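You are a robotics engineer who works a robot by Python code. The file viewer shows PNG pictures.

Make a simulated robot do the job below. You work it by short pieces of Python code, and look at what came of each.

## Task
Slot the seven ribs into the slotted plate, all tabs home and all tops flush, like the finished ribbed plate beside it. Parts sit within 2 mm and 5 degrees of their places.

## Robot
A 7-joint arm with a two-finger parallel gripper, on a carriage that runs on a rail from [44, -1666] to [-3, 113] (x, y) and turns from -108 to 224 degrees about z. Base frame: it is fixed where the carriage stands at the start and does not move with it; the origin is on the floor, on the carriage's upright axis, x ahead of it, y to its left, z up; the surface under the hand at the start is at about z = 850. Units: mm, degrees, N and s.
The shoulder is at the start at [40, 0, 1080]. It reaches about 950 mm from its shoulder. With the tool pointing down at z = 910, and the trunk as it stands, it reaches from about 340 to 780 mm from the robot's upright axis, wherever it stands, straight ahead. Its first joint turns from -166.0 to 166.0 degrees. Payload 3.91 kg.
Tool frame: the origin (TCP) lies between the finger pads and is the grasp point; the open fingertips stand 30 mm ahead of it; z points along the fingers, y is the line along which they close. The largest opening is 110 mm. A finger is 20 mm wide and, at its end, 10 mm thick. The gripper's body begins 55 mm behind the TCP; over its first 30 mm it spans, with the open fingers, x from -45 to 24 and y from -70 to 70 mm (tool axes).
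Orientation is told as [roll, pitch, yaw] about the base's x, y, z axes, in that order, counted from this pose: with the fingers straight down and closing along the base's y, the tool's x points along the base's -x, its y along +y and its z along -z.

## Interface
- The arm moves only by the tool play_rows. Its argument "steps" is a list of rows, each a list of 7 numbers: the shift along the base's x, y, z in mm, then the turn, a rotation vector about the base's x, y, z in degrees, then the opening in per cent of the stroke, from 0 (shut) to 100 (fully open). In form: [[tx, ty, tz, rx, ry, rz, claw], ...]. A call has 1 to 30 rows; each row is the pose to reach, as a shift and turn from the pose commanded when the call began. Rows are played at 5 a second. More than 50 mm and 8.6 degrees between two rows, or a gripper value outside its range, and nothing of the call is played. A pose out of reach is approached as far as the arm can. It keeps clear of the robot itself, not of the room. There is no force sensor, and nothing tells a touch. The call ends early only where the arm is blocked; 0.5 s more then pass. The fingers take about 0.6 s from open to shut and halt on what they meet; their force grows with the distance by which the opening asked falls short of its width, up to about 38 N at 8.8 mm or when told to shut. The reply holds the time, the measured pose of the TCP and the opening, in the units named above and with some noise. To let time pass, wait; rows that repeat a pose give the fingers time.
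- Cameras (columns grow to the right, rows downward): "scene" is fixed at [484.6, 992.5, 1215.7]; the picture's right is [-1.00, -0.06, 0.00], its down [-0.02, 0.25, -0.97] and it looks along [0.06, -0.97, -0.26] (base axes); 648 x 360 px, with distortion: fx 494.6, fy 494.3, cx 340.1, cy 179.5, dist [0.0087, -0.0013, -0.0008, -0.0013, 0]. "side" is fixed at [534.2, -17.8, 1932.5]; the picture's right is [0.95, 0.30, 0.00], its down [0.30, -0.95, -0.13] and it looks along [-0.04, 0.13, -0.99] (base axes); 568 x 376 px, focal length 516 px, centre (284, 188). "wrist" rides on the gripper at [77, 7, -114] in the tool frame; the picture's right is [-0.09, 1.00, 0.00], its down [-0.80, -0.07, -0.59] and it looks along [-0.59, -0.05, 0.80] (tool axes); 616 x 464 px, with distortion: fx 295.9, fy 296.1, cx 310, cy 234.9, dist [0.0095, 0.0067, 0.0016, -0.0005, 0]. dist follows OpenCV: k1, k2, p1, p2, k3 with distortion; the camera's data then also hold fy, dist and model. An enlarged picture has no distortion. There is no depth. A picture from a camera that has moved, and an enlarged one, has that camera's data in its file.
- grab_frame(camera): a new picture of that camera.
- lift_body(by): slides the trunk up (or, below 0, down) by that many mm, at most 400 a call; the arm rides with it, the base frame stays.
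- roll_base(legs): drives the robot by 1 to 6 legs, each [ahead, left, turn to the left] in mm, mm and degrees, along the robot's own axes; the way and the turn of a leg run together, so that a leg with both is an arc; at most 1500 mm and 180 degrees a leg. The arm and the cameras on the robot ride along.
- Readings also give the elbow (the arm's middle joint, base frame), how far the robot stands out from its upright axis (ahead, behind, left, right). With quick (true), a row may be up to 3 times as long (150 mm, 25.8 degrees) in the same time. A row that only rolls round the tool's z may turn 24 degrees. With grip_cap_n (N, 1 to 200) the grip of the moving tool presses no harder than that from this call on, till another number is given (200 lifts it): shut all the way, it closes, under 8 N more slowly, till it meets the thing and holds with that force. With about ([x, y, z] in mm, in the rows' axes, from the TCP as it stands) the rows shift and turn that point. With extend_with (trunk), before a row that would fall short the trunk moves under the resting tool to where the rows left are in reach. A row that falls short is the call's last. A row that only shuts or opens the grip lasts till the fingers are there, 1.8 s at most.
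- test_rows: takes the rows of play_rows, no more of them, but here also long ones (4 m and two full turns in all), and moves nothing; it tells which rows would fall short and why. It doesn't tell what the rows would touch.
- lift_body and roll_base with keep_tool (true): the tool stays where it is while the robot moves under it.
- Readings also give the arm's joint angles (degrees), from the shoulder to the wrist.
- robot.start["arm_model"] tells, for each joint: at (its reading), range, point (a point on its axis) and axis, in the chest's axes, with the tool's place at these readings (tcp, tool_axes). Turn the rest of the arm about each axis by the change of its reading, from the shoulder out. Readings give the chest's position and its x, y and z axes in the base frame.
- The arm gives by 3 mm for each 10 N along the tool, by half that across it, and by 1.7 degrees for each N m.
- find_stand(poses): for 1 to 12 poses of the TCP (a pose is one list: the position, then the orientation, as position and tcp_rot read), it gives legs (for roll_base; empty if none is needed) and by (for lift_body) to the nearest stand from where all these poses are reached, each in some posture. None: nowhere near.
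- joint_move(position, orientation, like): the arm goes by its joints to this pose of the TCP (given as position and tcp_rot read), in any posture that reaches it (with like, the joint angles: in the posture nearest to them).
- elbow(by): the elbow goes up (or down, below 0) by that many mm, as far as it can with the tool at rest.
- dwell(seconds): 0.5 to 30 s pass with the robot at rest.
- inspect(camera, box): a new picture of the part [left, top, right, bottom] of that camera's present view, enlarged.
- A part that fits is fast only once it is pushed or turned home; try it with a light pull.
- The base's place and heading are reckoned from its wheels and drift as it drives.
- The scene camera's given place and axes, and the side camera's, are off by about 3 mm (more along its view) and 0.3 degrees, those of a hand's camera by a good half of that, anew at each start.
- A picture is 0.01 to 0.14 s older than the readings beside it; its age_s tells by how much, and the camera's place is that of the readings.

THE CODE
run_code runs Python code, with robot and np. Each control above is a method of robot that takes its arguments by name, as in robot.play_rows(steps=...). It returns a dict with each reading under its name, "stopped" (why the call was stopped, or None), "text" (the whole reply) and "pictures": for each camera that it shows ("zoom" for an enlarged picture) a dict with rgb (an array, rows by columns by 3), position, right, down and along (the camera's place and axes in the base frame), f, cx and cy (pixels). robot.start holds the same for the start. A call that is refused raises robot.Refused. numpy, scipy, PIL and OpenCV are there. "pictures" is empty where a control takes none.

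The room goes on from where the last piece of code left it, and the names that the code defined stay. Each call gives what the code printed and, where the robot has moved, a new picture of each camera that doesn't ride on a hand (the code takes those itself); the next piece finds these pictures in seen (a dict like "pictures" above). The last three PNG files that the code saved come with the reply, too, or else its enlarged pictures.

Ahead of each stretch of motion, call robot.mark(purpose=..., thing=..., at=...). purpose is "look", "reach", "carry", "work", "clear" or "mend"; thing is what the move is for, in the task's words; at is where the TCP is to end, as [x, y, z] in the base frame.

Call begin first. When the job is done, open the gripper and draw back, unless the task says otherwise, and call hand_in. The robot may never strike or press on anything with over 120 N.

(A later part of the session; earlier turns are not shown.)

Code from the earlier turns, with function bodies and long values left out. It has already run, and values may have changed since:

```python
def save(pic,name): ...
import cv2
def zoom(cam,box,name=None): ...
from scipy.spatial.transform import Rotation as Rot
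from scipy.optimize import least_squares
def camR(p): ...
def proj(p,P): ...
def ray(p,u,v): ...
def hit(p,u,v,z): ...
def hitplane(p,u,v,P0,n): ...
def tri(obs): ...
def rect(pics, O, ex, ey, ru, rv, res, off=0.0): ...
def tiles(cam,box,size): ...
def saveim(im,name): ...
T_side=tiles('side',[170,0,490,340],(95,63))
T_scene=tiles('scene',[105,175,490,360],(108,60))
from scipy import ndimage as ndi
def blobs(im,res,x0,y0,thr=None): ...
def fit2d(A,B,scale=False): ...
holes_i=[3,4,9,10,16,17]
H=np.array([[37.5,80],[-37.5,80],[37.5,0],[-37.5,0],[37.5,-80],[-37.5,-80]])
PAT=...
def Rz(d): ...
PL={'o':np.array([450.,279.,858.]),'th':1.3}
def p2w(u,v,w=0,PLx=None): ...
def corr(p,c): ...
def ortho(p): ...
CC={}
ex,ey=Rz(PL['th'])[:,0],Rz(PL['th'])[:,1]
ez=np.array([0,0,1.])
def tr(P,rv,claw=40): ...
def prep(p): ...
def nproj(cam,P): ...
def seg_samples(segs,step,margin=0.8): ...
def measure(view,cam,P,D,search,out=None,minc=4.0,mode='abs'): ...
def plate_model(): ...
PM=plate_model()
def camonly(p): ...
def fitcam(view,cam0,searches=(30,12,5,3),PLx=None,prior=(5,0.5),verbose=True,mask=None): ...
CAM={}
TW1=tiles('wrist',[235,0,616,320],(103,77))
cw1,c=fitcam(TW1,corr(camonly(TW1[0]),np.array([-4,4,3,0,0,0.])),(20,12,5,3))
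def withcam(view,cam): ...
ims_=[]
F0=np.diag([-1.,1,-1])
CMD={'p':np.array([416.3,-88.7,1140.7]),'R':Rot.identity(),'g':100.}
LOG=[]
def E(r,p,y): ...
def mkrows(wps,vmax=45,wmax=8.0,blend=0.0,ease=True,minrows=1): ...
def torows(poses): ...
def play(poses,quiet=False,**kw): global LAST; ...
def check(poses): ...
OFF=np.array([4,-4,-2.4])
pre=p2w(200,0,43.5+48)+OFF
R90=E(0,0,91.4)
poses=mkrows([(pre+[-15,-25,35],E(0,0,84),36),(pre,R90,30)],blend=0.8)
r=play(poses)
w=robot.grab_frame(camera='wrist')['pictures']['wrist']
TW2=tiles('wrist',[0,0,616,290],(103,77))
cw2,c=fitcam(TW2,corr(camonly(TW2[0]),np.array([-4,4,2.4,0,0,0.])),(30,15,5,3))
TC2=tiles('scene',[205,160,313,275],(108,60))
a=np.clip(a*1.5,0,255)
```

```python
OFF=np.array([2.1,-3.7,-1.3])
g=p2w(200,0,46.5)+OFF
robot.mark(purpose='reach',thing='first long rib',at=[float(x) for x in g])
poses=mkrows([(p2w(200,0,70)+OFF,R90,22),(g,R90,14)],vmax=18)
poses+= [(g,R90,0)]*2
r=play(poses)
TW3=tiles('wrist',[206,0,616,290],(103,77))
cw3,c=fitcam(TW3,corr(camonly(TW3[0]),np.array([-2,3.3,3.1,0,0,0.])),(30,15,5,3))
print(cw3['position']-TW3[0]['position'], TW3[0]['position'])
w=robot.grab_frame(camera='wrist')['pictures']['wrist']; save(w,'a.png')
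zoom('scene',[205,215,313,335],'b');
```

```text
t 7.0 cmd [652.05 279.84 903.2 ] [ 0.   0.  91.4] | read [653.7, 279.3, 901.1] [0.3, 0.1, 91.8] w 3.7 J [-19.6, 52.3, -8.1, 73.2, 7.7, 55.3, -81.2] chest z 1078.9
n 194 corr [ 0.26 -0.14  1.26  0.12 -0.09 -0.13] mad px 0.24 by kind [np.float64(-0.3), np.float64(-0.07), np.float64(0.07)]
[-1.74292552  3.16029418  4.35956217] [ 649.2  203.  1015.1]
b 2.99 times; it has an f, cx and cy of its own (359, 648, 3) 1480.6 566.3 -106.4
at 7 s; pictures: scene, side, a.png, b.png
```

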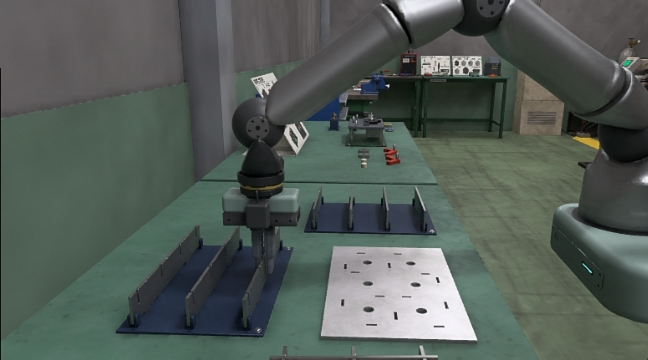

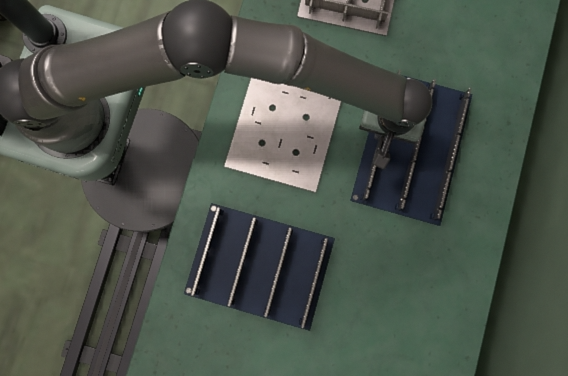

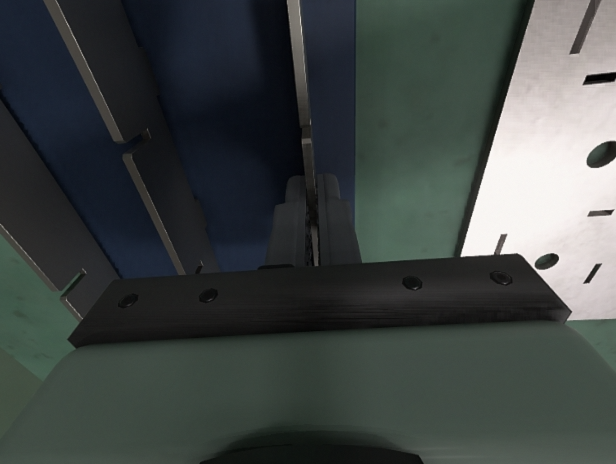

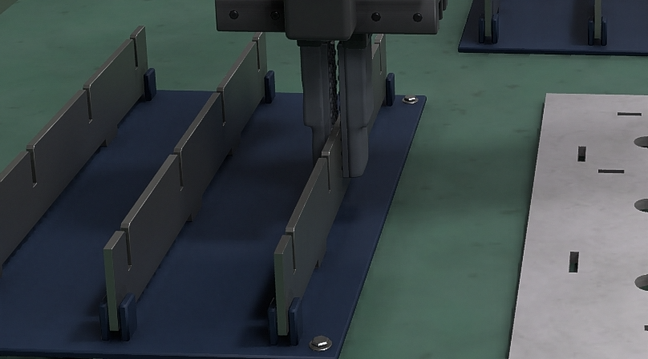

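```python
h=p2w(75,0,54)+OFF
robot.mark(purpose='carry',thing='first long rib',at=[float(x) for x in p2w(75,0,43)+OFF])
poses=mkrows([(p2w(200,0,72)+OFF,R90,0),(p2w(180,0,84)+OFF,R90,0),(p2w(90,0,78)+OFF,R90,0),(p2w(75,0,66)+OFF,R90,0),(h,R90,0)],vmax=26,blend=0.3)
r=play(poses)
w=robot.grab_frame(camera='wrist')['pictures']['wrist']; save(w,'a.png')
zoom('scene',[300,215,408,345],'b');
zoom('side',[250,100,345,200],'c');
```

```text
t 9.0 cmd [527.08 277.   910.7 ] [ 0.   0.  91.4] | read [526.8, 275.2, 911.1] [0.3, 0.1, 91.8] w 3.7 J [-23.5, 36.1, -6.9, 103.5, 6.1, 40.9, -78.3] chest z 1078.9
b 2.76 times; it has an f, cx and cy of its own (359, 648, 3) 1365.5 285.5 -98.2
c 3.76 times; it has an f, cx and cy of its own (376, 568, 3) 1942.1 233.2 330.9
at 9 s; pictures: scene, side, a.png, b.png, c.png
```

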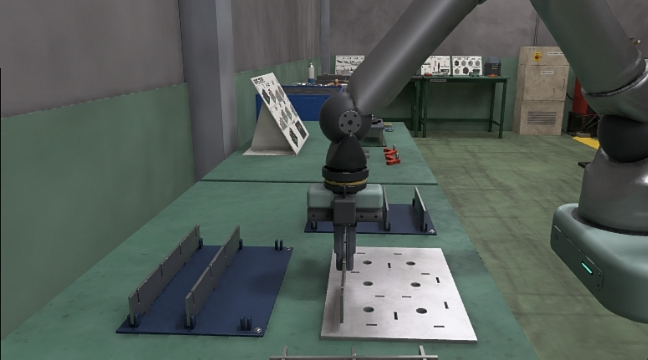

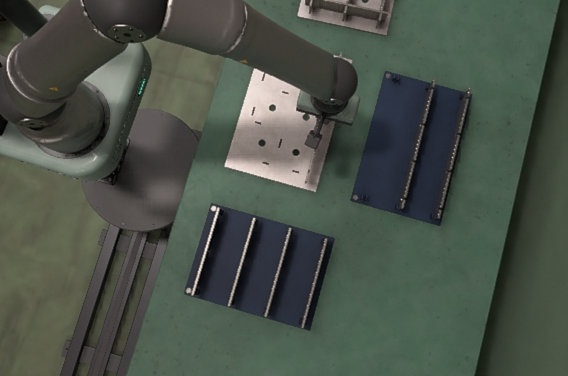

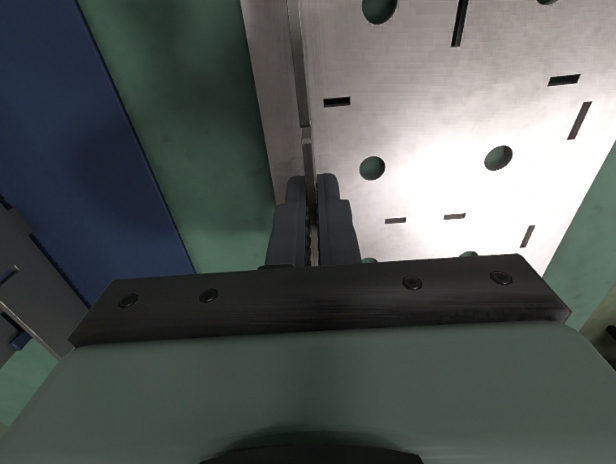

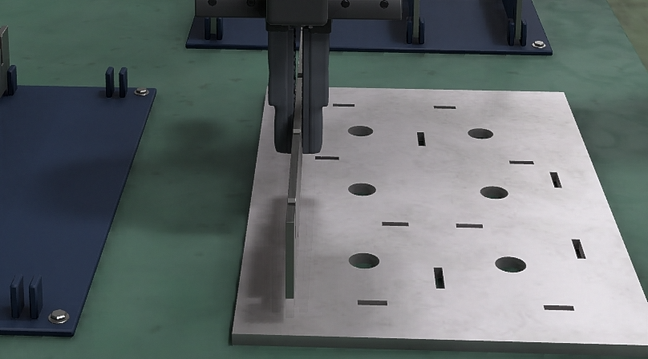

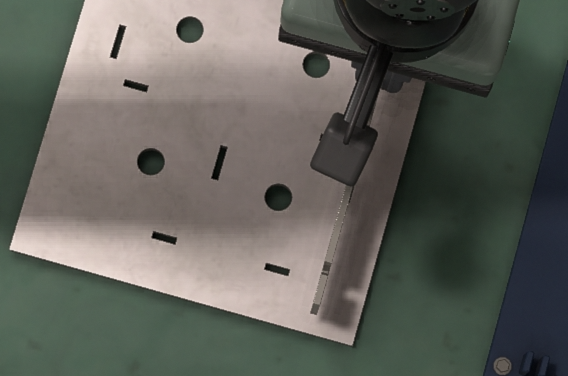

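```python
from matplotlib.path import Path as MPath
```

```text
Traceback (most recent call last):
  File "code19", line 2, in <module>
    from matplotlib.path import Path as MPath
ModuleNotFoundError: No module named 'matplotlib'
at 9 s; pictures: none, as the robot has not moved
```

```python
def rib_profile(kind,tabs):
    L=140 if kind=='L' else 90; tw=10 if kind=='L' else 7; TH=5.5; nw=2.2; ch=1.5
    bot=[]
    for t in tabs: bot.append((t,[(t-tw,0),(t-tw,-TH+1),(t-tw+1,-TH),(t+tw-1,-TH),(t+tw,-TH+1),(t+tw,0)]))
    if kind=='S':
        for n in (-75,0,75): bot.append((n,[(n-nw-ch,0),(n-nw,ch),(n-nw,20),(n+nw,20),(n+nw,ch),(n+nw+ch,0)]))
    pts=[(-L,0)]
    for _,q in sorted(bot): pts+=q
    pts+=[(L,0),(L,40)]
    if kind=='L':
        for n in (120,40,-40,-120): pts+=[(n+nw+ch,40),(n+nw,40-ch),(n+nw,20),(n-nw,20),(n-nw,40-ch),(n-nw-ch,40)]
    pts+=[(-L,40)]
    return np.array(pts,float)
class Rib:
    def __init__(s,kind,tabs):
        s.kind=kind;s.tabs=tabs;s.pf=rib_profile(kind,tabs); pf=s.pf; n=len(pf)
        s.res=0.1; s.mask=np.zeros((600,3000),np.uint8)
        cv2.fillPoly(s.mask,[np.round((pf+[150,10])/s.res).astype(np.int32)],1); s.mask=cv2.erode(s.mask,np.ones((3,3),np.uint8))
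        P=[];D=[];N1=[];N2=[]
        nm=[]
        for i in range(n):
            d=pf[(i+1)%n]-pf[i]; d=d/np.linalg.norm(d); nm.append(np.array([0,d[1],-d[0]]))
        for i in range(n):
            a,b=pf[i],pf[(i+1)%n]
            for sx in (-1,1):
                if np.linalg.norm(a-b)>2.5:
                    p,d,_=seg_samples([([2*sx,*a],[2*sx,*b])],1.5 if abs(a[0]-b[0])<25 else 2.5,0.8)
                    P+=list(p);D+=list(d);N1+=[np.array([sx,0,0.])]*len(p);N2+=[nm[i]]*len(p)
            if np.cross(nm[i-1],nm[i])[0]>0:
                for x in (-1,-0.33,0.33,1):
                    P.append(np.array([x,*a]));D.append(np.array([1.,0,0]));N1.append(nm[i-1]);N2.append(nm[i])
        s.P,s.D,s.N1,s.N2=map(np.array,(P,D,N1,N2))
    def inside(s,X):
        i=np.clip(((X[...,2]+10)/s.res).astype(int),0,599); j=np.clip(((X[...,1]+150)/s.res).astype(int),0,2999)
        return (s.mask[i,j]>0)&(abs(X[...,0])<1.95)
    def blocks(s,Pl,c):
        d=c-Pl; d/=np.linalg.norm(d,axis=1,keepdims=True)
        dx=np.where(abs(d[:,0])<1e-6,1e-6,d[:,0])
        t0=(-2-Pl[:,0])/dx;t1=(2-Pl[:,0])/dx
        lo=np.clip(np.minimum(t0,t1),0.15,400);hi=np.clip(np.maximum(t0,t1),0.15,np.maximum(lo,0)+130)
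        t=lo[:,None]+(hi-lo)[:,None]*np.linspace(0,1,70)[None]
        return s.inside(Pl[:,None]+t[...,None]*d[:,None]).any(1)
    def vis(s,c):
        v1=((c-s.P)*s.N1).sum(1)>0; v2=((c-s.P)*s.N2).sum(1)>0
        ok=(v1|v2)&~s.blocks(s.P,c)
        return ok,(v1^v2)
def poseM(x,base=0):
    # x: u,v,w of the rib's bottom-edge middle (plate frame), then turns about plate axes (deg); base: yaw of rib
    Rp=Rz(PL['th'])
    return Rp@Rot.from_rotvec(np.radians(x[3:6])).as_matrix()@Rz(base), p2w(*x[:3])
def boxblock(P,c,R,t,lo,hi):
    p=(P-t)@R; q=(c-t)@R; d=q-p; d=np.where(abs(d)<1e-9,1e-9,d)
    a=(np.array(lo)-p)/d;b=(np.array(hi)-p)/d
    t0=np.minimum(a,b).max(1);t1=np.maximum(a,b).min(1)
    return (t1>np.maximum(t0,0))&(t0<1)
def toolW():
    return CMD['R'].as_matrix()@F0, CMD['p']-OFF
def handblock(P,c,wrist=False,gap=4):
    R,t=toolW()
    b=boxblock(P,c,R,t,[-13,-gap/2-20,-60],[13,gap/2+20,33])|boxblock(P,c,R,t,[-48,-75,-100],[27,75,-52])
    if not wrist: b|=boxblock(P,c,R,t,[20,-25,-165],[112,35,-85])|boxblock(P,c,R,t,[-55,-55,-270],[55,55,-90])
    return b
PLACED=[]
def rib_pts(rib,x,base,cam,wrist=False,hand=True,skip=None):
    R,t=poseM(x,base); c=cam['position']
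    ok,sil=rib.vis((c-t)@R)
    Pw=rib.P@R.T+t
    if hand: ok&=~handblock(Pw,c,wrist)
    ok&=(Pw[:,2]>PL['o'][2]+0.3)
    for (rb,xx,bb) in PLACED:
        if rb is rib: continue
        R2,t2=poseM(xx,bb); ok&=~rb.blocks((Pw-t2)@R2,(c-t2)@R2)
    return ok,sil
def overlay(tile,cam,Pw,col=(255,0,0),gain=1.3,im=None,sc=2):
    if im is None: im=cv2.resize(np.clip(np.asarray(tile['rgb'])*gain,0,255).astype(np.uint8),None,fx=sc,fy=sc,interpolation=cv2.INTER_CUBIC)
    uv=(nproj(cam,Pw)*tile['f']+[tile['cx'],tile['cy']])*sc-0.5
    for a in uv:
        if -5<a[0]<im.shape[1]+5 and -5<a[1]<im.shape[0]+5: cv2.circle(im,(int(a[0]*8),int(a[1]*8)),8,col,-1,cv2.LINE_AA,3)
    return im
def rawcam(name): 
    return robot.start['pictures'][name]
def cover(camname,cam,Pw,size,pad=6):
    p=dict(robot.start['pictures'][camname]); p.update(cam)
    uv=proj(p,Pw); H_,W_=p['rgb'].shape[:2]
    uv=uv[(uv[:,0]>2)&(uv[:,0]<W_-2)&(uv[:,1]>2)&(uv[:,1]<H_-2)]
    w,h=size; out=[]
    while len(uv):
        y0=int(np.clip(uv[:,1].min()-pad,0,H_-h)); band=uv[uv[:,1]<y0+h-(pad if y0+h<H_ else 0)]
        xs=band[:,0]
        x0=int(np.clip(xs.min()-max(pad,(w-(xs.max()-xs.min()))/2),0,W_-w))
        out.append(robot.inspect(camera=camname,box=[x0,y0,x0+w,y0+h])['pictures']['zoom'])
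        k=(uv[:,1]<y0+h-(pad if y0+h<H_ else 0))&(uv[:,0]<x0+w-(pad if x0+w<W_ else 0))
        uv=uv[~k]
    return out
SZ={'scene':(108,60),'side':(95,63),'wrist':(103,77)}
L1=Rib('L',(-62,62));L2=Rib('L',(-62,18));L3=Rib('L',(-70,95))
S1=Rib('S',(-58,58));S2=Rib('S',(-56,34));S3=Rib('S',(-48,18));S4=Rib('S',(-20,20))
def plate_mask(cam,held=None,wrist=False):
    P=PM[0]@Rz(PL['th']).T+PL['o']; c=cam['position']
    m=~handblock(P,c,wrist)
    for (rb,xx,bb) in PLACED+([held] if held else []):
        R2,t2=poseM(xx,bb); L=140 if rb.kind=='L' else 90
        m&=~boxblock(P,c,R2,t2,[-5,-L-3,-8],[5,L+3,43])
    return m
WC=np.array([-2,3.3,3.5,0,0,0.])
def wristview(held=None):
    TW=tiles('wrist',[0,0,616,290],SZ['wrist'])
    c0=corr(camonly(TW[0]),WC)
    cw,c=fitcam(TW,c0,(30,15,6,3,3),mask=plate_mask(c0,held,True))
    return TW,cw
x0=np.array([75,-1.5,13,0,0,0.4])
V={}
V['wrist']=wristview((L1,x0,0))
R,t=poseM(x0)
for n in ('scene','side'):
    ok,sil=rib_pts(L1,x0,0,CAM[n]); V[n]=(cover(n,CAM[n],(L1.P@R.T+t)[ok],SZ[n]),CAM[n]); print(n,len(V[n][0]),ok.sum())
def show(rib,x,base,V,names=('scene','side','wrist'),sc=1,hand=True):
    R,t=poseM(x,base); Pw=rib.P@R.T+t
    for n,fn in zip(names,('a.png','b.png','c.png')):
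        T,cam=V[n]; ok,sil=rib_pts(rib,x,base,cam,n=='wrist',hand)
        ims=[]
        for tl in T:
            uv=nproj(cam,Pw[ok])*tl['f']+[tl['cx'],tl['cy']]; h,w=tl['rgb'].shape[:2]
            k=(uv[:,0]>0)&(uv[:,0]<w)&(uv[:,1]>0)&(uv[:,1]<h)
            if k.sum()<8: continue
            im=overlay(tl,cam,Pw[ok&sil],sc=sc); im=overlay(tl,cam,Pw[ok&~sil],(0,255,255),im=im,sc=sc)
            x0_=int(max(0,uv[k,0].min()-40)*sc);x1_=int(min(w,uv[k,0].max()+40)*sc)
            ims.append(im[:,x0_:x1_])
        if ims:
            hh=min(i.shape[0] for i in ims); saveim(np.hstack([i[:hh] for i in ims])[:,:2000],fn)
show(L1,x0,0,V,sc=2)
```

```text
n 246 corr [ 0.2   1.08 -0.11  0.14  0.06 -0.14] mad px 0.25 by kind [np.float64(-0.31), np.float64(-0.17), np.float64(0.15)]
scene 2 297
side 1 175
at 9 s; pictures: a.png, b.png, c.png
```

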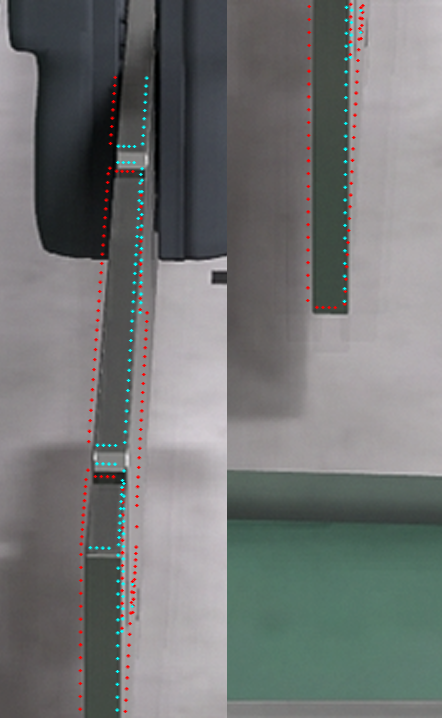

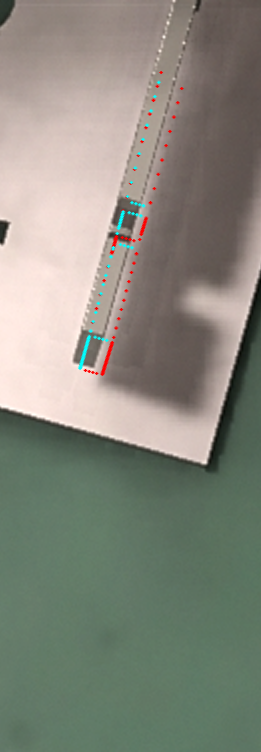

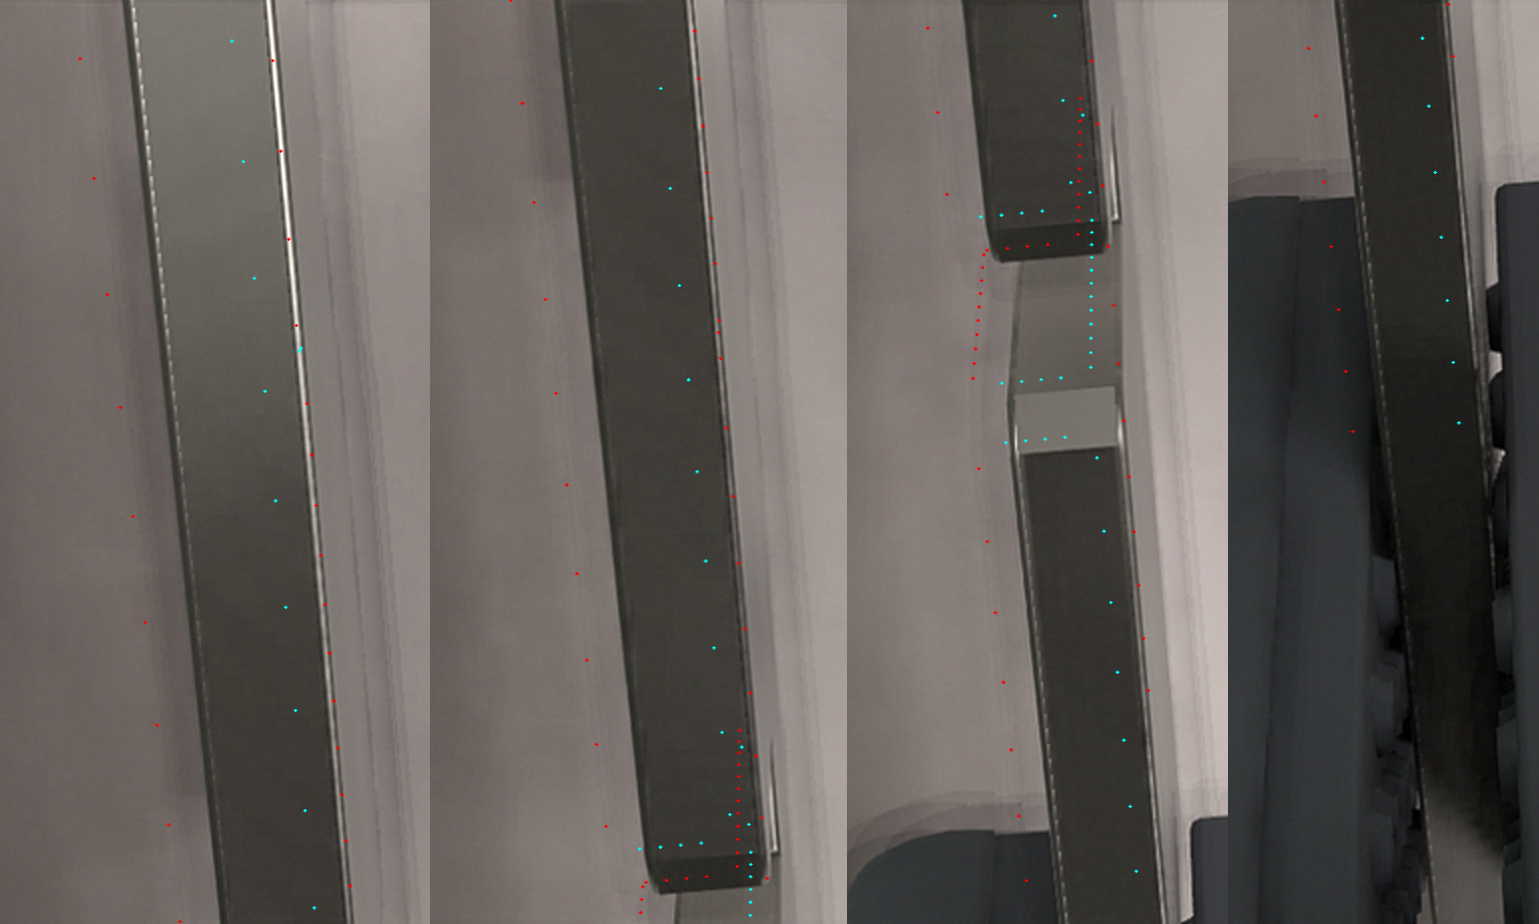

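```python
def cands(view,cam,P,D,search,minc=2.5):
    """all edge candidates along the normal; search in px"""
    x=nproj(cam,P); d=nproj(cam,P+0.05*D)-x; ln=np.linalg.norm(d,axis=1); d/=ln[:,None]+1e-12
    n=np.stack([-d[:,1],d[:,0]],1)
    best=np.full(len(P),-1);bm=np.full(len(P),3.0)
    for i,t in enumerate(view):
        h,w=t['rgb'].shape[:2]; uv=x*t['f']+[t['cx'],t['cy']]
        m=np.minimum(np.minimum(uv[:,0],w-uv[:,0]),np.minimum(uv[:,1],h-uv[:,1]))
        k=m>bm; best[k]=i; bm[k]=m[k]
    ss=np.arange(-search-1,search+1.01,0.25); sc=ss[3:-3]
    En=np.zeros((len(P),len(sc))); F=np.zeros(len(P))
    for i,t in enumerate(view):
        k=np.nonzero(best==i)[0]
        if not len(k): continue
        prep(t); uv=x[k]*t['f']+[t['cx'],t['cy']]-0.5; prof=0
        for a in (-2,-1,0,1,2):
            g=uv[:,None,:]+ss[None,:,None]*n[k][:,None,:]+a*d[k][:,None,:]
            prof=prof+np.stack([ndi.map_coordinates(t['g'][...,c],[g[...,1],g[...,0]],order=1,mode='nearest') for c in range(3)],-1)/5
        gr=(prof[:,6:]-prof[:,:-6])/1.5
        En[k]=np.sqrt((gr**2).mean(2)); F[k]=t['f']
    return x,n,sc,En,F,ln
from scipy.optimize import minimize
BEV=0.3
def bevelpts(rib,ok,sil,c_local,fine):
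    P=rib.P[ok];D=rib.D[ok];N1=rib.N1[ok];N2=rib.N2[ok];s=sil[ok]
    long_=abs(D[:,0])<0.5
    if not fine:
        return np.where(long_[:,None],P-0.25*BEV*(N1+N2),P),D,np.ones(len(P))
    A=np.where(long_[:,None],P-BEV*N2,P); B=P-BEV*N1
    return np.vstack([A,B[long_]]),np.vstack([D,D[long_]]),np.r_[np.ones(len(P)),np.full(long_.sum(),0.6)]
def fitrib(rib,x0,base,V,stages=((2.0,0.8),(1.0,0.35),(0.6,0.15),(0.4,0.0)),prior=None,hand=True,verbose=True,wts=None):
    x=np.array(x0,float); xs=x.copy()
    for smm,blur in stages:
        data=[]
        R,t=poseM(x,base)
        for n,(T,cam) in V.items():
            ok,sil=rib_pts(rib,x,base,cam,n=='wrist',hand)
            if ok.sum()<5: continue
            P,D,Wt=bevelpts(rib,ok,sil,None,n=='wrist')
            Pw=P@R.T+t; dist=np.median((Pw-cam['position'])@cam['along']); ppm=T[0]['f']/dist
            x_,n_,sc,En,F,ln=cands(T,cam,Pw,D@R.T,np.ceil(smm*ppm*1.5+3))
            k=(F>0)&(ln>1e-6)
            if k.sum()<5: continue
            En=En[k]; En=En/(En.max(1,keepdims=True)+6.0)
            sg=max(blur*ppm,0.01)/0.25
            if blur>0: En=ndi.gaussian_filter1d(En,sg,axis=1,mode='nearest'); En=En/max(np.percentile(En.max(1),80),1e-3)
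            Dk=D[k]; wt=Wt[k]*np.where(abs(Dk[:,0])>0.5,3.0,1.0)*(wts or {}).get(n,1.0)
            data.append((cam,P[k],x_[k],n_[k],sc,En,F[k],wt,n))
        def cost(y,parts=False):
            R,t=poseM(y,base); tot=[]
            for cam,P,x_,n_,sc,En,F,wt,n in data:
                s=((nproj(cam,P@R.T+t)-x_)*n_).sum(1)*F
                j=np.clip((s-sc[0])/0.25,0,len(sc)-1.001); i=j.astype(int); f=j-i; ar=np.arange(len(i))
                tot.append(((En[ar,i]*(1-f)+En[ar,i+1]*f)*wt).sum())
            if parts: return {d[-1]:(round(a/d[7].sum(),2),len(d[1])) for a,d in zip(tot,data)}
            pr=0 if prior is None else (((y-prior[0])/prior[1])**2).sum()
            return -sum(tot)+pr
        scl=np.array([1,1,1,0.5,1.0,0.5])*smm*0.4
        sol=minimize(lambda z:cost(x+z*scl),np.zeros(6),method='Nelder-Mead',options={'initial_simplex':np.vstack([np.zeros(6),np.eye(6)]),'xatol':0.01,'fatol':0.005,'maxfev':1500})
        x=x+sol.x*scl
    if verbose: print('rib',np.round(x,2),cost(x,True))
    return x
def tabs_at(rib,x,base):
    R,t=poseM(x,base); Rp=Rz(PL['th'])
    return np.round([(R@np.array([0,a,-5.5])+t-PL['o'])@Rp for a in rib.tabs],2).tolist()
x1=fitrib(L1,[74,-1,12.5,0,0,0.2],0,V); print(tabs_at(L1,x1,0))
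x1=fitrib(L1,x1,0,V); print(tabs_at(L1,x1,0))
xb=fitrib(L1,x1,0,{k:V[k] for k in ('scene','side')}); print(tabs_at(L1,xb,0))
show(L1,x1,0,V,sc=3)
```

```text
rib [73.89 -0.98 12.53 -0.08  0.29  0.15] {'wrist': (np.float64(0.38), 260), 'scene': (np.float64(0.52), 298), 'side': (np.float64(0.67), 174)}
[[74.03, -62.99, 7.12], [73.71, 61.01, 6.94]]
rib [ 7.39e+01 -9.50e-01  1.25e+01 -6.00e-02  2.90e-01  1.50e-01] {'wrist': (np.float64(0.38), 260), 'scene': (np.float64(0.52), 298), 'side': (np.float64(0.67), 174)}
[[74.03, -62.96, 7.07], [73.71, 61.04, 6.93]]
rib [ 7.387e+01 -8.600e-01  1.251e+01 -4.000e-02  2.500e-01  1.400e-01] {'scene': (np.float64(0.52), 298), 'side': (np.float64(0.68), 174)}
[[74.0, -62.87, 7.06], [73.7, 61.13, 6.96]]
at 9 s; pictures: a.png, b.png, c.png
```

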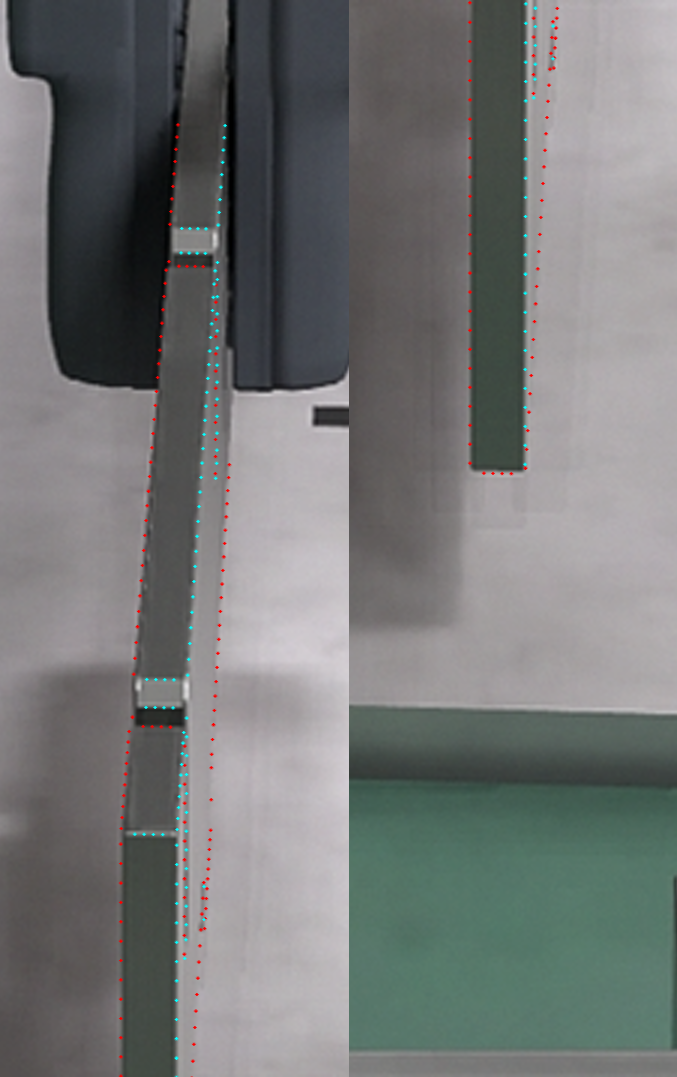

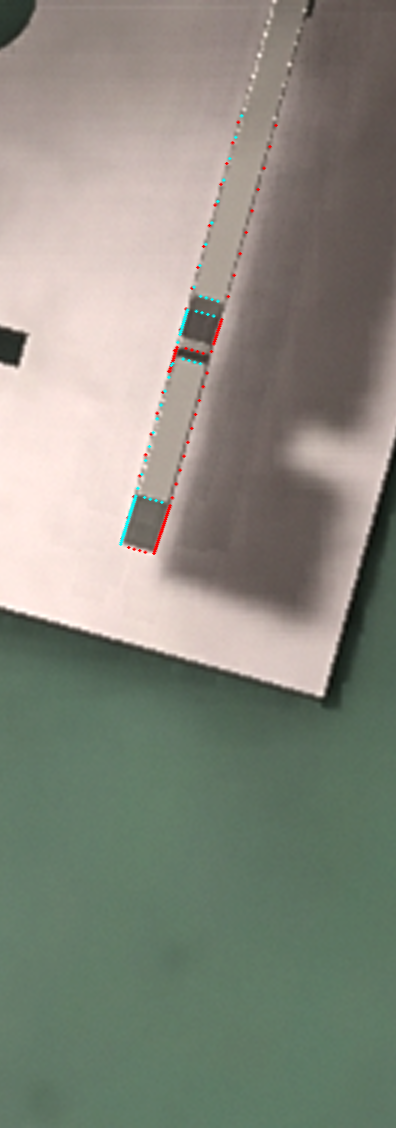

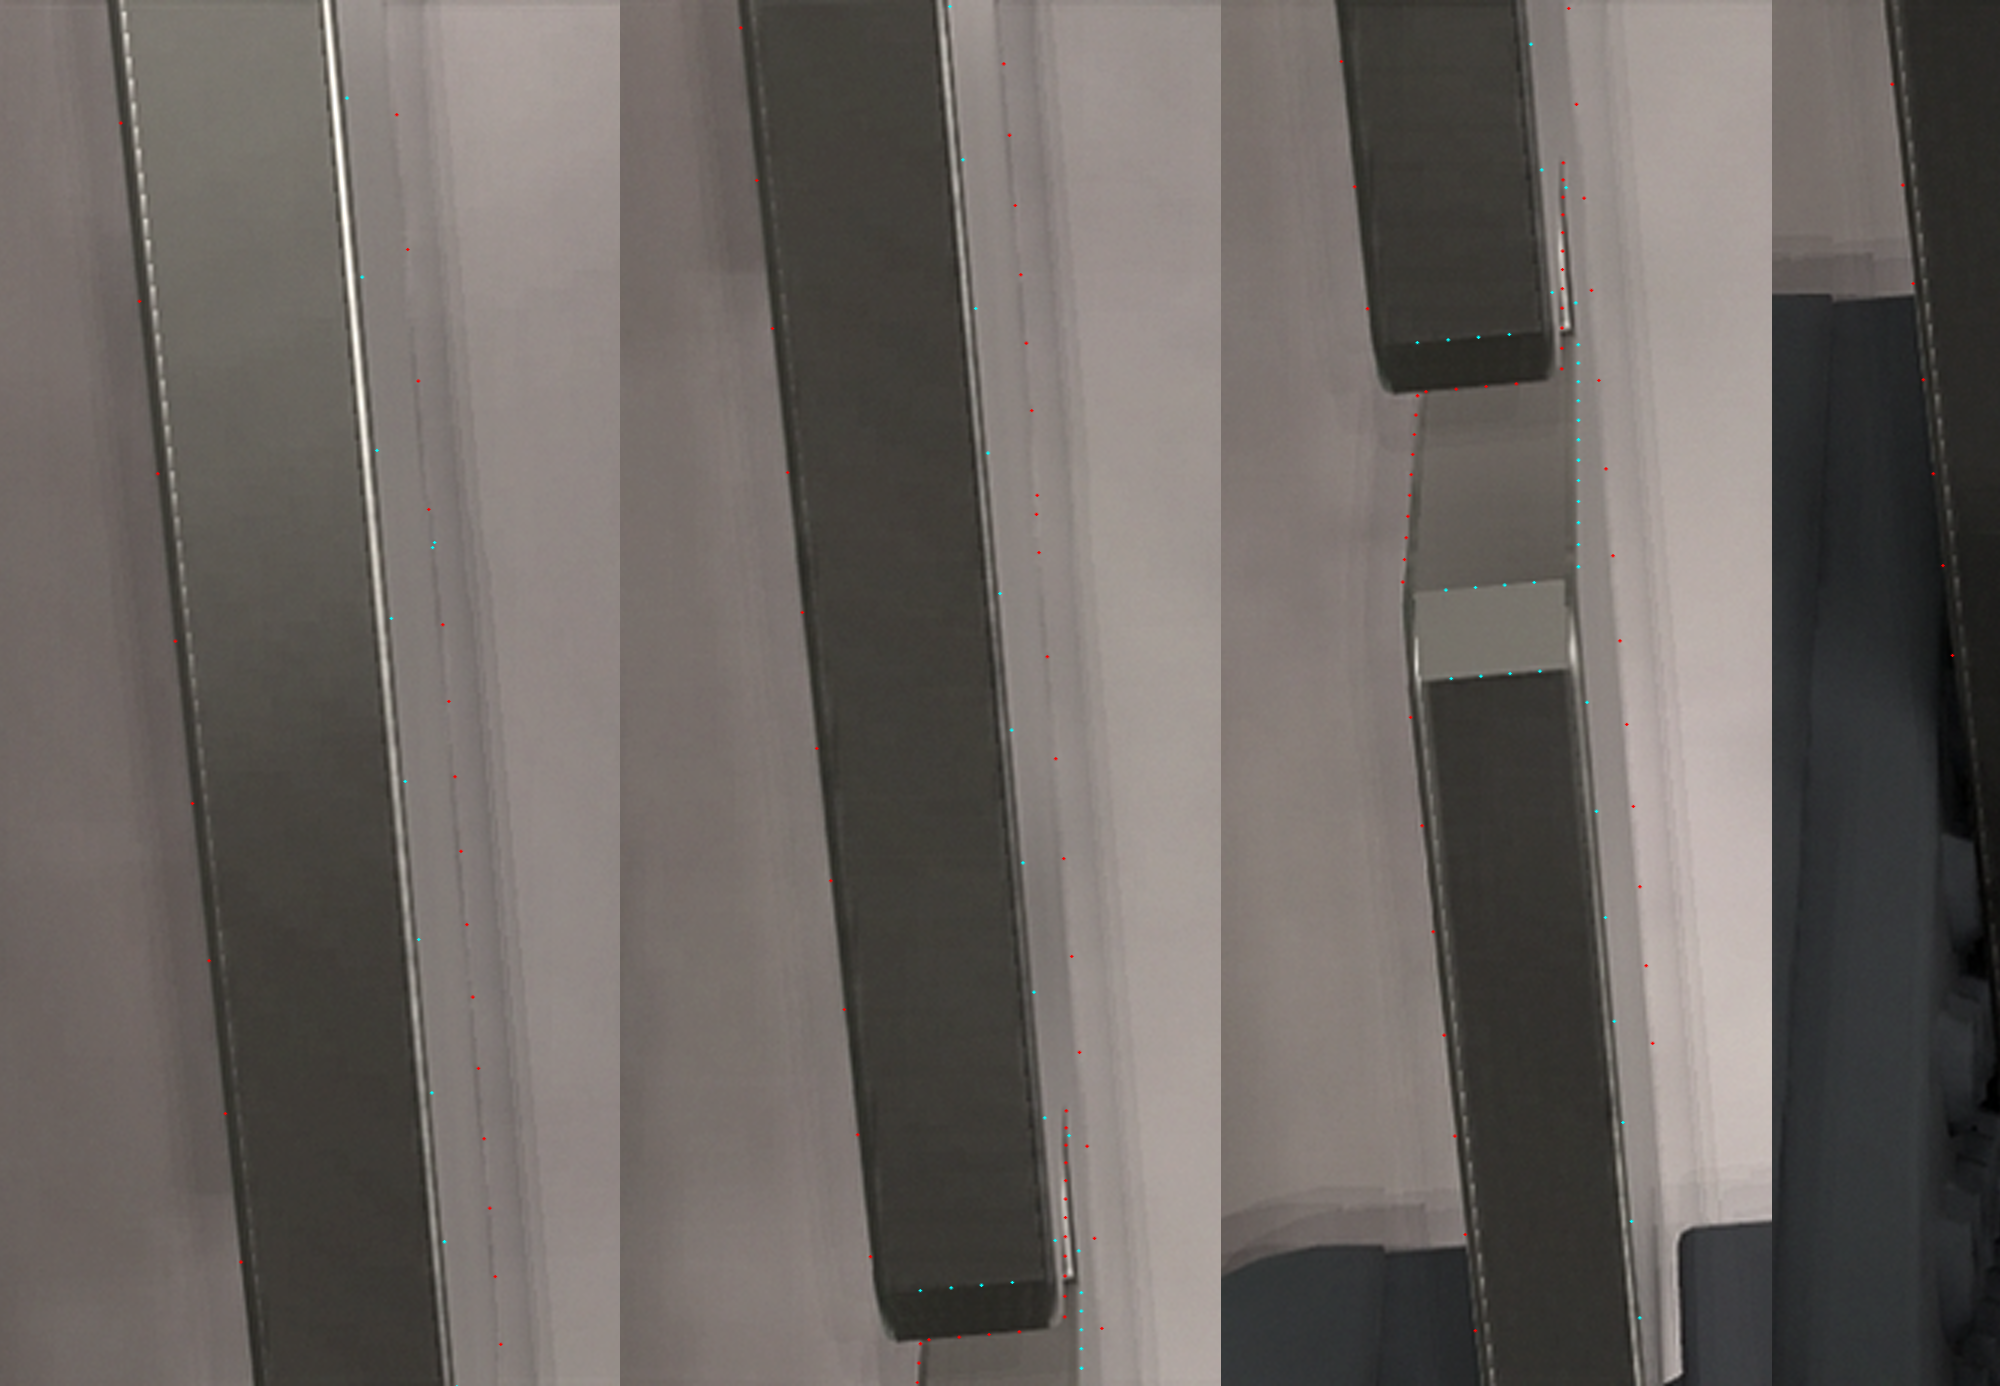

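```python
np.set_printoptions(suppress=True,linewidth=160)
def look(rib,xg,base,hand=True,names=('wrist','scene','side'),stages=None,quiet=False):
    global V
    V={}; xg=np.array(xg,float)
    R,t=poseM(xg,base)
    for n in names:
        if n=='wrist': V[n]=wristview((rib,xg,base)); continue
        ok,sil=rib_pts(rib,xg,base,CAM[n],hand=hand)
        if ok.sum()>5:
            T=cover(n,CAM[n],(rib.P@R.T+t)[ok],SZ[n])
            if T: V[n]=(T,CAM[n])
    x=fitrib(rib,xg,base,V,hand=hand,verbose=False,**({'stages':stages} if stages else {}))
    x=fitrib(rib,x,base,V,hand=hand,stages=((1.0,0.35),(0.6,0.15),(0.4,0.0)))
    print('tabs',tabs_at(rib,x,base))
    return x
def target(xnow,xto,base=0,gain=1.0):
    R0,t0=poseM(np.array(xnow,float),base);R1,t1=poseM(np.array(xto,float),base)
    dR=R1@R0.T; p=CMD['p']-OFF
    return dR@(p-t0)+t1+OFF, Rot.from_matrix(dR)*CMD['R']
HIST=[]
def servo(xnow,xto,n=2,base=0):
    p,R=target(xnow,xto,base)
    r=play(mkrows([(p,R,CMD['g'])],minrows=n,ease=False))
    return r
xt=[75,0,7.0,0,0,0]
servo(x1,xt)
x2=look(L1,xt,0)
```

```text
t 9.7 cmd [527.96 277.92 905.21] [-0.29 -0.06 91.25] | read [527.6, 278.7, 906.7] [-0.3, 0.1, 91.2] w 3.7 J [-23.8, 36.6, -6.9, 103.6, 6.2, 39.8, -77.6] chest z 1078.9
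n 222 corr [ 0.18  0.77  0.25  0.04 -0.02 -0.22] mad px 0.26 by kind [np.float64(-0.35), np.float64(-0.13), np.float64(0.2)]
rib [75.16  1.5   7.03 -0.02 -0.02 -0.35] {'wrist': (np.float64(0.38), 256), 'scene': (np.float64(0.49), 300), 'side': (np.float64(0.59), 172)}
tabs [[74.78, -60.51, 1.55], [75.54, 63.49, 1.5]]
at 10 s; pictures: scene, side, 264_zoom.png, 265_zoom.png, 266_zoom.png
```

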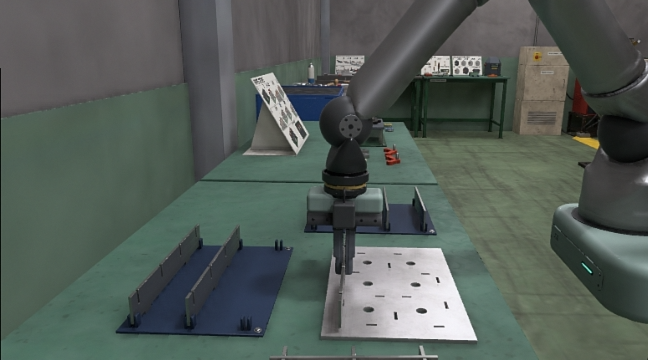

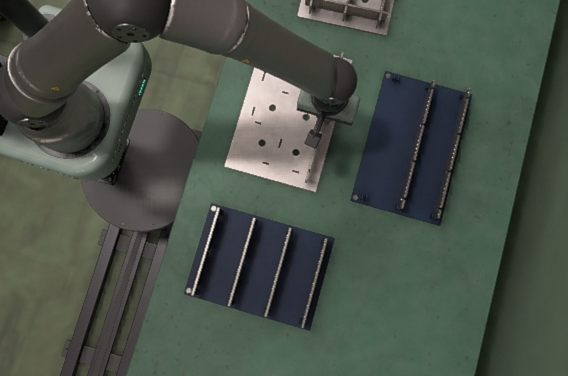

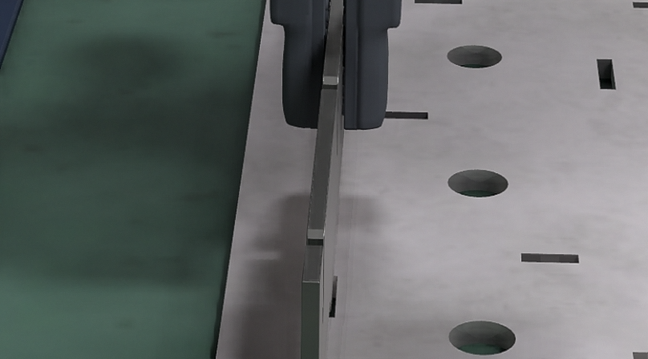

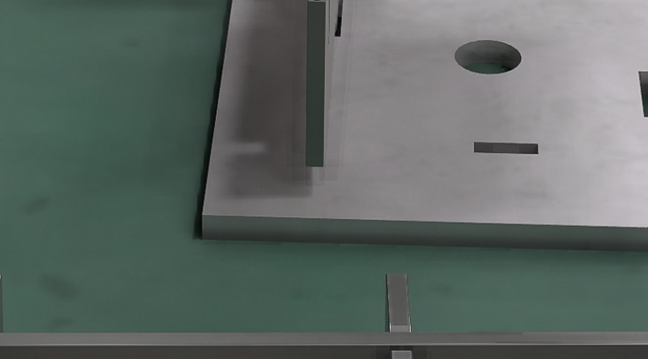

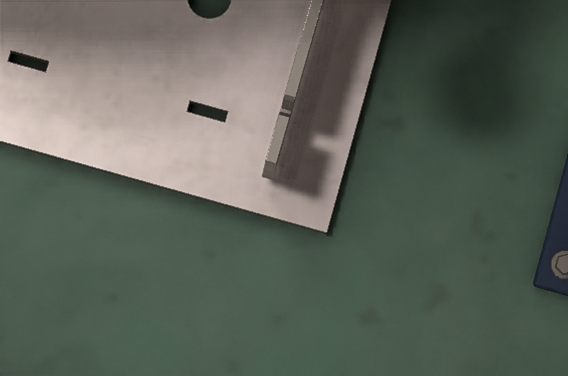

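```python
def tiny(): saveim(np.zeros((4,4,3)),'z.png')
HIST=[(LOG[-2][0],x1),(LOG[-1][0],x2)]
xt=[75,0.3,6.5,0,0,-0.05]
servo(x2,xt)
x3=look(L1,xt,0); HIST.append((dict(CMD),x3)); tiny()
```

```text
t 10.5 cmd [527.84 276.71 904.68] [-0.26 -0.09 91.55] | read [528.0, 276.5, 904.9] [-0.3, 0.1, 91.7] w 3.7 J [-24.4, 36.9, -8.0, 103.6, 7.2, 39.6, -79.1] chest z 1079.9
n 224 corr [ 1.73  0.67 -0.08  0.12 -0.   -0.28] mad px 0.23 by kind [np.float64(-0.28), np.float64(-0.13), np.float64(0.15)]
rib [75.83  0.18  5.78  0.06 -0.37  0.19] {'wrist': (np.float64(0.36), 256), 'scene': (np.float64(0.48), 295), 'side': (np.float64(0.61), 139)}
tabs [[76.07, -61.82, 0.21], [75.66, 62.18, 0.34]]
at 10 s; pictures: scene, side
```

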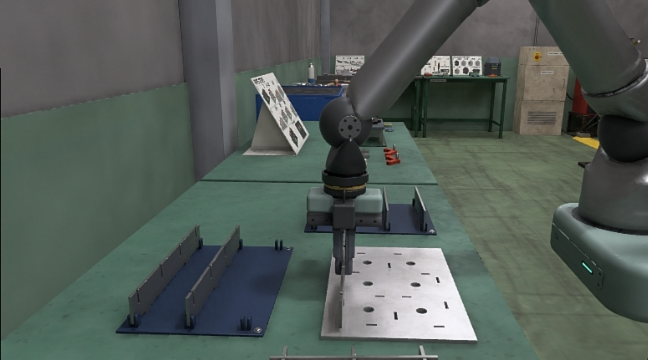

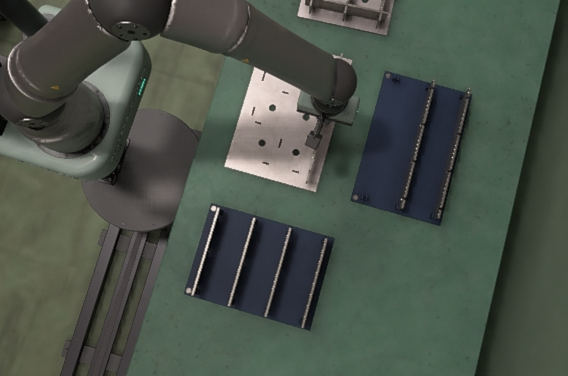

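```python
def rel(lst,R=None):
    # rows given in plate axes (du,dv,dw) from the present command
    return [(CMD['p']+Rz(PL['th'])@np.array(d[:3],float),(R or CMD['R']),CMD['g']) for d in lst]
Rn=Rot.from_rotvec(np.radians(Rz(PL['th'])@[0,0.2,-0.1]))*CMD['R']
play(rel([(-0.3,0,-1.5),(-0.8,0,-2.5),(-1.3,0,-2.8),(-1.8,0,-3.0)],Rn))
x4=look(L1,[75,0,4,0,0,0],0); HIST.append((dict(CMD),x4)); tiny()
```

```text
t 11.5 cmd [526.05 276.67 901.68] [-0.06 -0.09 91.45] | read [528.4, 276.9, 901.3] [0.0, -0.1, 91.5] w 3.7 J [-24.3, 37.2, -7.9, 103.7, 7.4, 39.6, -79.1] chest z 1079.9
n 223 corr [-0.23  0.75 -0.95  0.11 -0.01 -0.2 ] mad px 0.22 by kind [np.float64(-0.29), np.float64(-0.14), np.float64(0.18)]
rib [74.66  0.29  3.17  0.19  0.09 -0.03] {'wrist': (np.float64(0.33), 230), 'scene': (np.float64(0.46), 288), 'side': (np.float64(0.64), 172)}
tabs [[74.62, -61.69, -2.53], [74.67, 62.31, -2.13]]
at 11 s; pictures: scene, side
```

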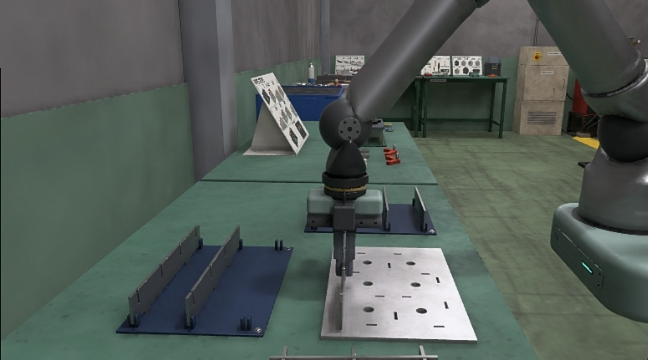

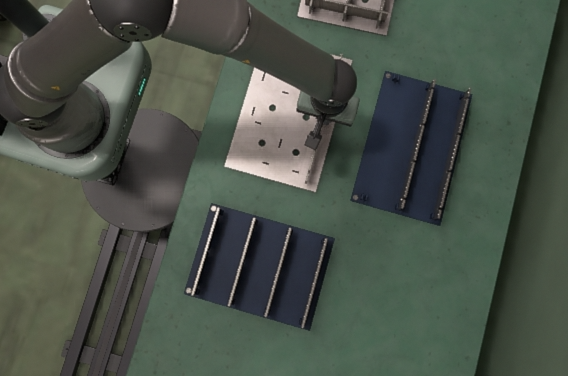

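```python
robot.mark(purpose='work',thing='first long rib',at=[float(x) for x in CMD['p']+[0.7,0,-3.2]])
play(rel([(0.5,-0.1,-2),(0.7,-0.2,-4.5),(0.7,-0.2,-6.5)]))
x5=look(L1,[75,0,0,0,0,0],0); HIST.append((dict(CMD),x5)); tiny()
```

```text
t 12.2 cmd [526.75 276.49 895.18] [-0.06 -0.09 91.45] | read [529.0, 277.5, 898.8] [0.0, 0.0, 91.6] w 3.7 J [-24.2, 37.7, -7.7, 103.4, 7.4, 39.4, -79.1] chest z 1080.1
n 199 corr [ 0.76 -0.02  0.02  0.04  0.03 -0.16] mad px 0.25 by kind [np.float64(-0.32), np.float64(-0.11), np.float64(0.17)]
rib [74.83  0.09  0.08 -0.09 -0.04 -0.01] {'wrist': (np.float64(0.38), 184), 'scene': (np.float64(0.5), 232), 'side': (np.float64(0.62), 147)}
tabs [[74.81, -61.92, -5.32], [74.85, 62.08, -5.52]]
at 12 s; pictures: scene, side
```

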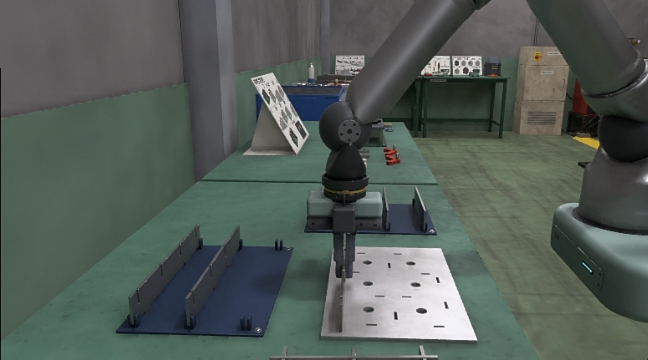

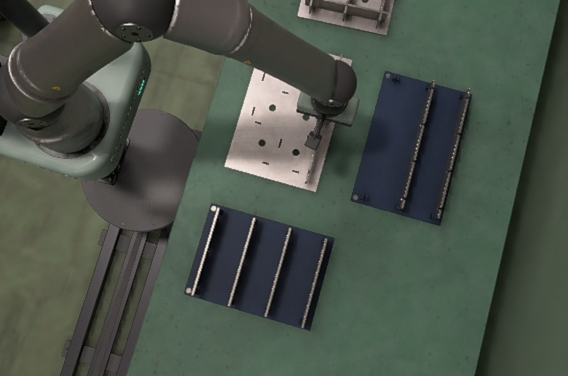

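```python
PLACED.append((L1,np.array([75,0,0,0,0,0.]),0))
robot.mark(purpose='clear',thing='first long rib',at=[float(x) for x in p2w(75,0,85)+OFF])
p0=CMD['p'].copy()
play([(p0+[0.3,0,2.5],CMD['R'],8),(p0+[0.5,0,4],CMD['R'],18)]+[(p0+[0.5,0,18],R90,22),(p0+[2,0,42],R90,22)],quiet=True)
OFF=np.array([1.2,-3.6,-1.3])
g=p2w(275,0,46.5)+OFF
robot.mark(purpose='reach',thing='second long rib',at=[float(x) for x in g])
poses=mkrows([(p2w(110,0,100)+OFF,R90,22),(p2w(250,0,100)+OFF,R90,22),(p2w(275,0,84)+OFF,R90,22),(p2w(275,0,70)+OFF,R90,20),(g,R90,14)],vmax=36,blend=0.25)
poses+=[(g,R90,0)]*2
print(check(poses))
r=play(poses)
xa=look(L1,[75,0,0,0,0,0],0,names=('scene','side'))
xb=look(L2,[275,0,3.5,0,0,0],0,names=('scene','side'))
zoom('scene',[150,205,400,345],'a');
```

```text
every row is in reach
t 16.1 cmd [726.13 281.64 903.2 ] [ 0.   0.  91.4] | read [727.4, 284.1, 901.3] [-0.2, 0.2, 91.6] w 3.5 J [-16.6, 65.6, -7.3, 46.0, 6.9, 68.6, -80.4] chest z 1080.3
rib [74.82  0.16 -0.04 -0.02 -0.28 -0.  ] {'scene': (np.float64(0.48), 456), 'side': (np.float64(0.36), 510)}
tabs [[74.84, -61.84, -5.52], [74.85, 62.16, -5.56]]
rib [274.49   0.07   3.52   0.03  -0.48  -0.03] {'scene': (np.float64(0.52), 343), 'side': (np.float64(0.5), 174)}
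tabs [[274.5, -61.92, -2.02], [274.55, 18.08, -1.97]]
a 2.56 times; it has an f, cx and cy of its own (359, 648, 3) 1267.9 489.9 -65.5
at 16 s; pictures: scene, side, a.png
```

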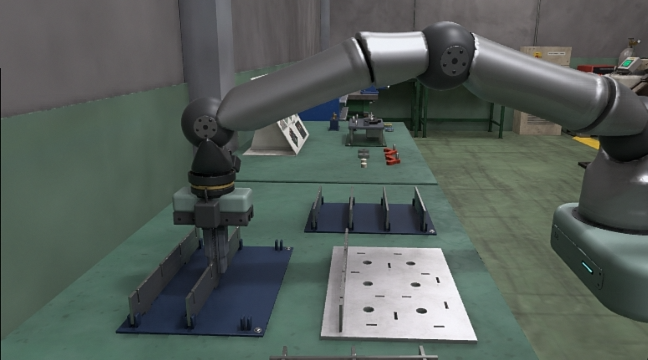

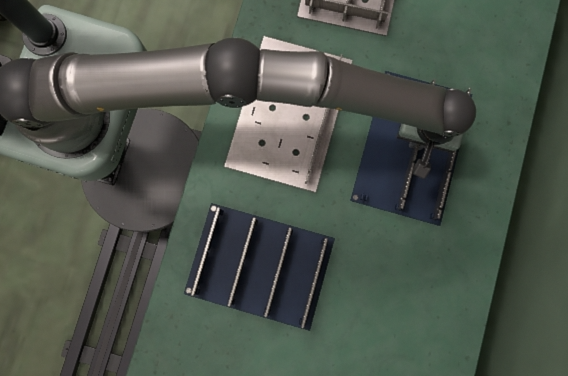

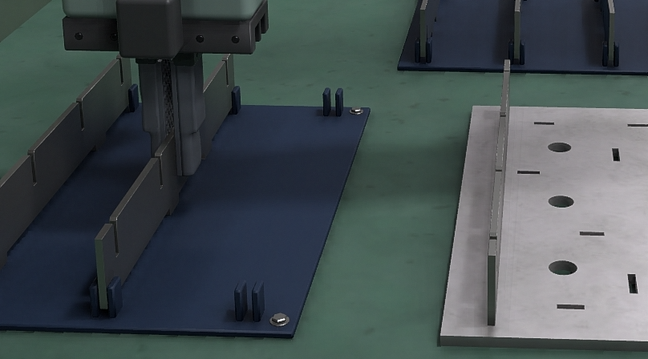

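```python
Rm90=E(0,0,-88.6)
OFFp=np.array([3.0,-3.8,-0.5])
h=p2w(-75,-1.5,53.5)+OFFp
robot.mark(purpose='carry',thing='second long rib',at=[float(x) for x in p2w(-75,0,43)+OFFp])
poses=mkrows([(p2w(275,1,72)+OFF,R90,0),(p2w(268,0,108)+OFF,E(0,0,89),0)],vmax=24,ease=False,minrows=3)
poses[0]=(p2w(275,0.5,56)+OFF,R90,0); poses[1]=(p2w(275,1,80)+OFF,R90,0)
sv=dict(CMD); CMD.update(p=poses[-1][0],R=poses[-1][1])
poses+=mkrows([(p2w(100,0,118)+OFF,E(0,0,1),0),(p2w(-55,0,104)+OFFp,E(0,0,-78),0),(p2w(-75,-1.5,76)+OFFp,Rm90,0),(h,Rm90,0)],vmax=22,wmax=8.4,blend=0.5)
CMD.update(sv)
print(len(poses),check(poses))
r=play(poses)
OFF=OFFp
x1=look(L2,[-75,0,11,0,0,0],180,stages=((4,1.5),(2.0,0.8),(1.0,0.35))); HIST.append((dict(CMD),x1))
show(L2,x1,180,V,sc=2)
```

```text
27 every row is in reach
t 22.1 cmd [378.05 272.   911.  ] [  0.    0.  -88.6] | read [379.0, 272.8, 909.7] [-0.1, 0.1, -88.3] w 3.5 J [-65.8, 30.7, -47.4, 130.7, 41.4, 34.8, 75.1] chest z 1080.3
n 135 corr [-2.96  2.42 -0.07 -0.02  0.01 -0.19] mad px 0.2 by kind [np.float64(-0.27), np.float64(-0.05), np.float64(0.18)]
rib [-74.81   1.78  10.6   -0.14   0.1    0.38] {'wrist': (np.float64(0.41), 264), 'scene': (np.float64(0.58), 322), 'side': (np.float64(0.7), 291)}
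tabs [[-75.24, 63.76, 4.95], [-74.7, -16.24, 5.14]]
at 22 s; pictures: scene, side, a.png, b.png, c.png
```

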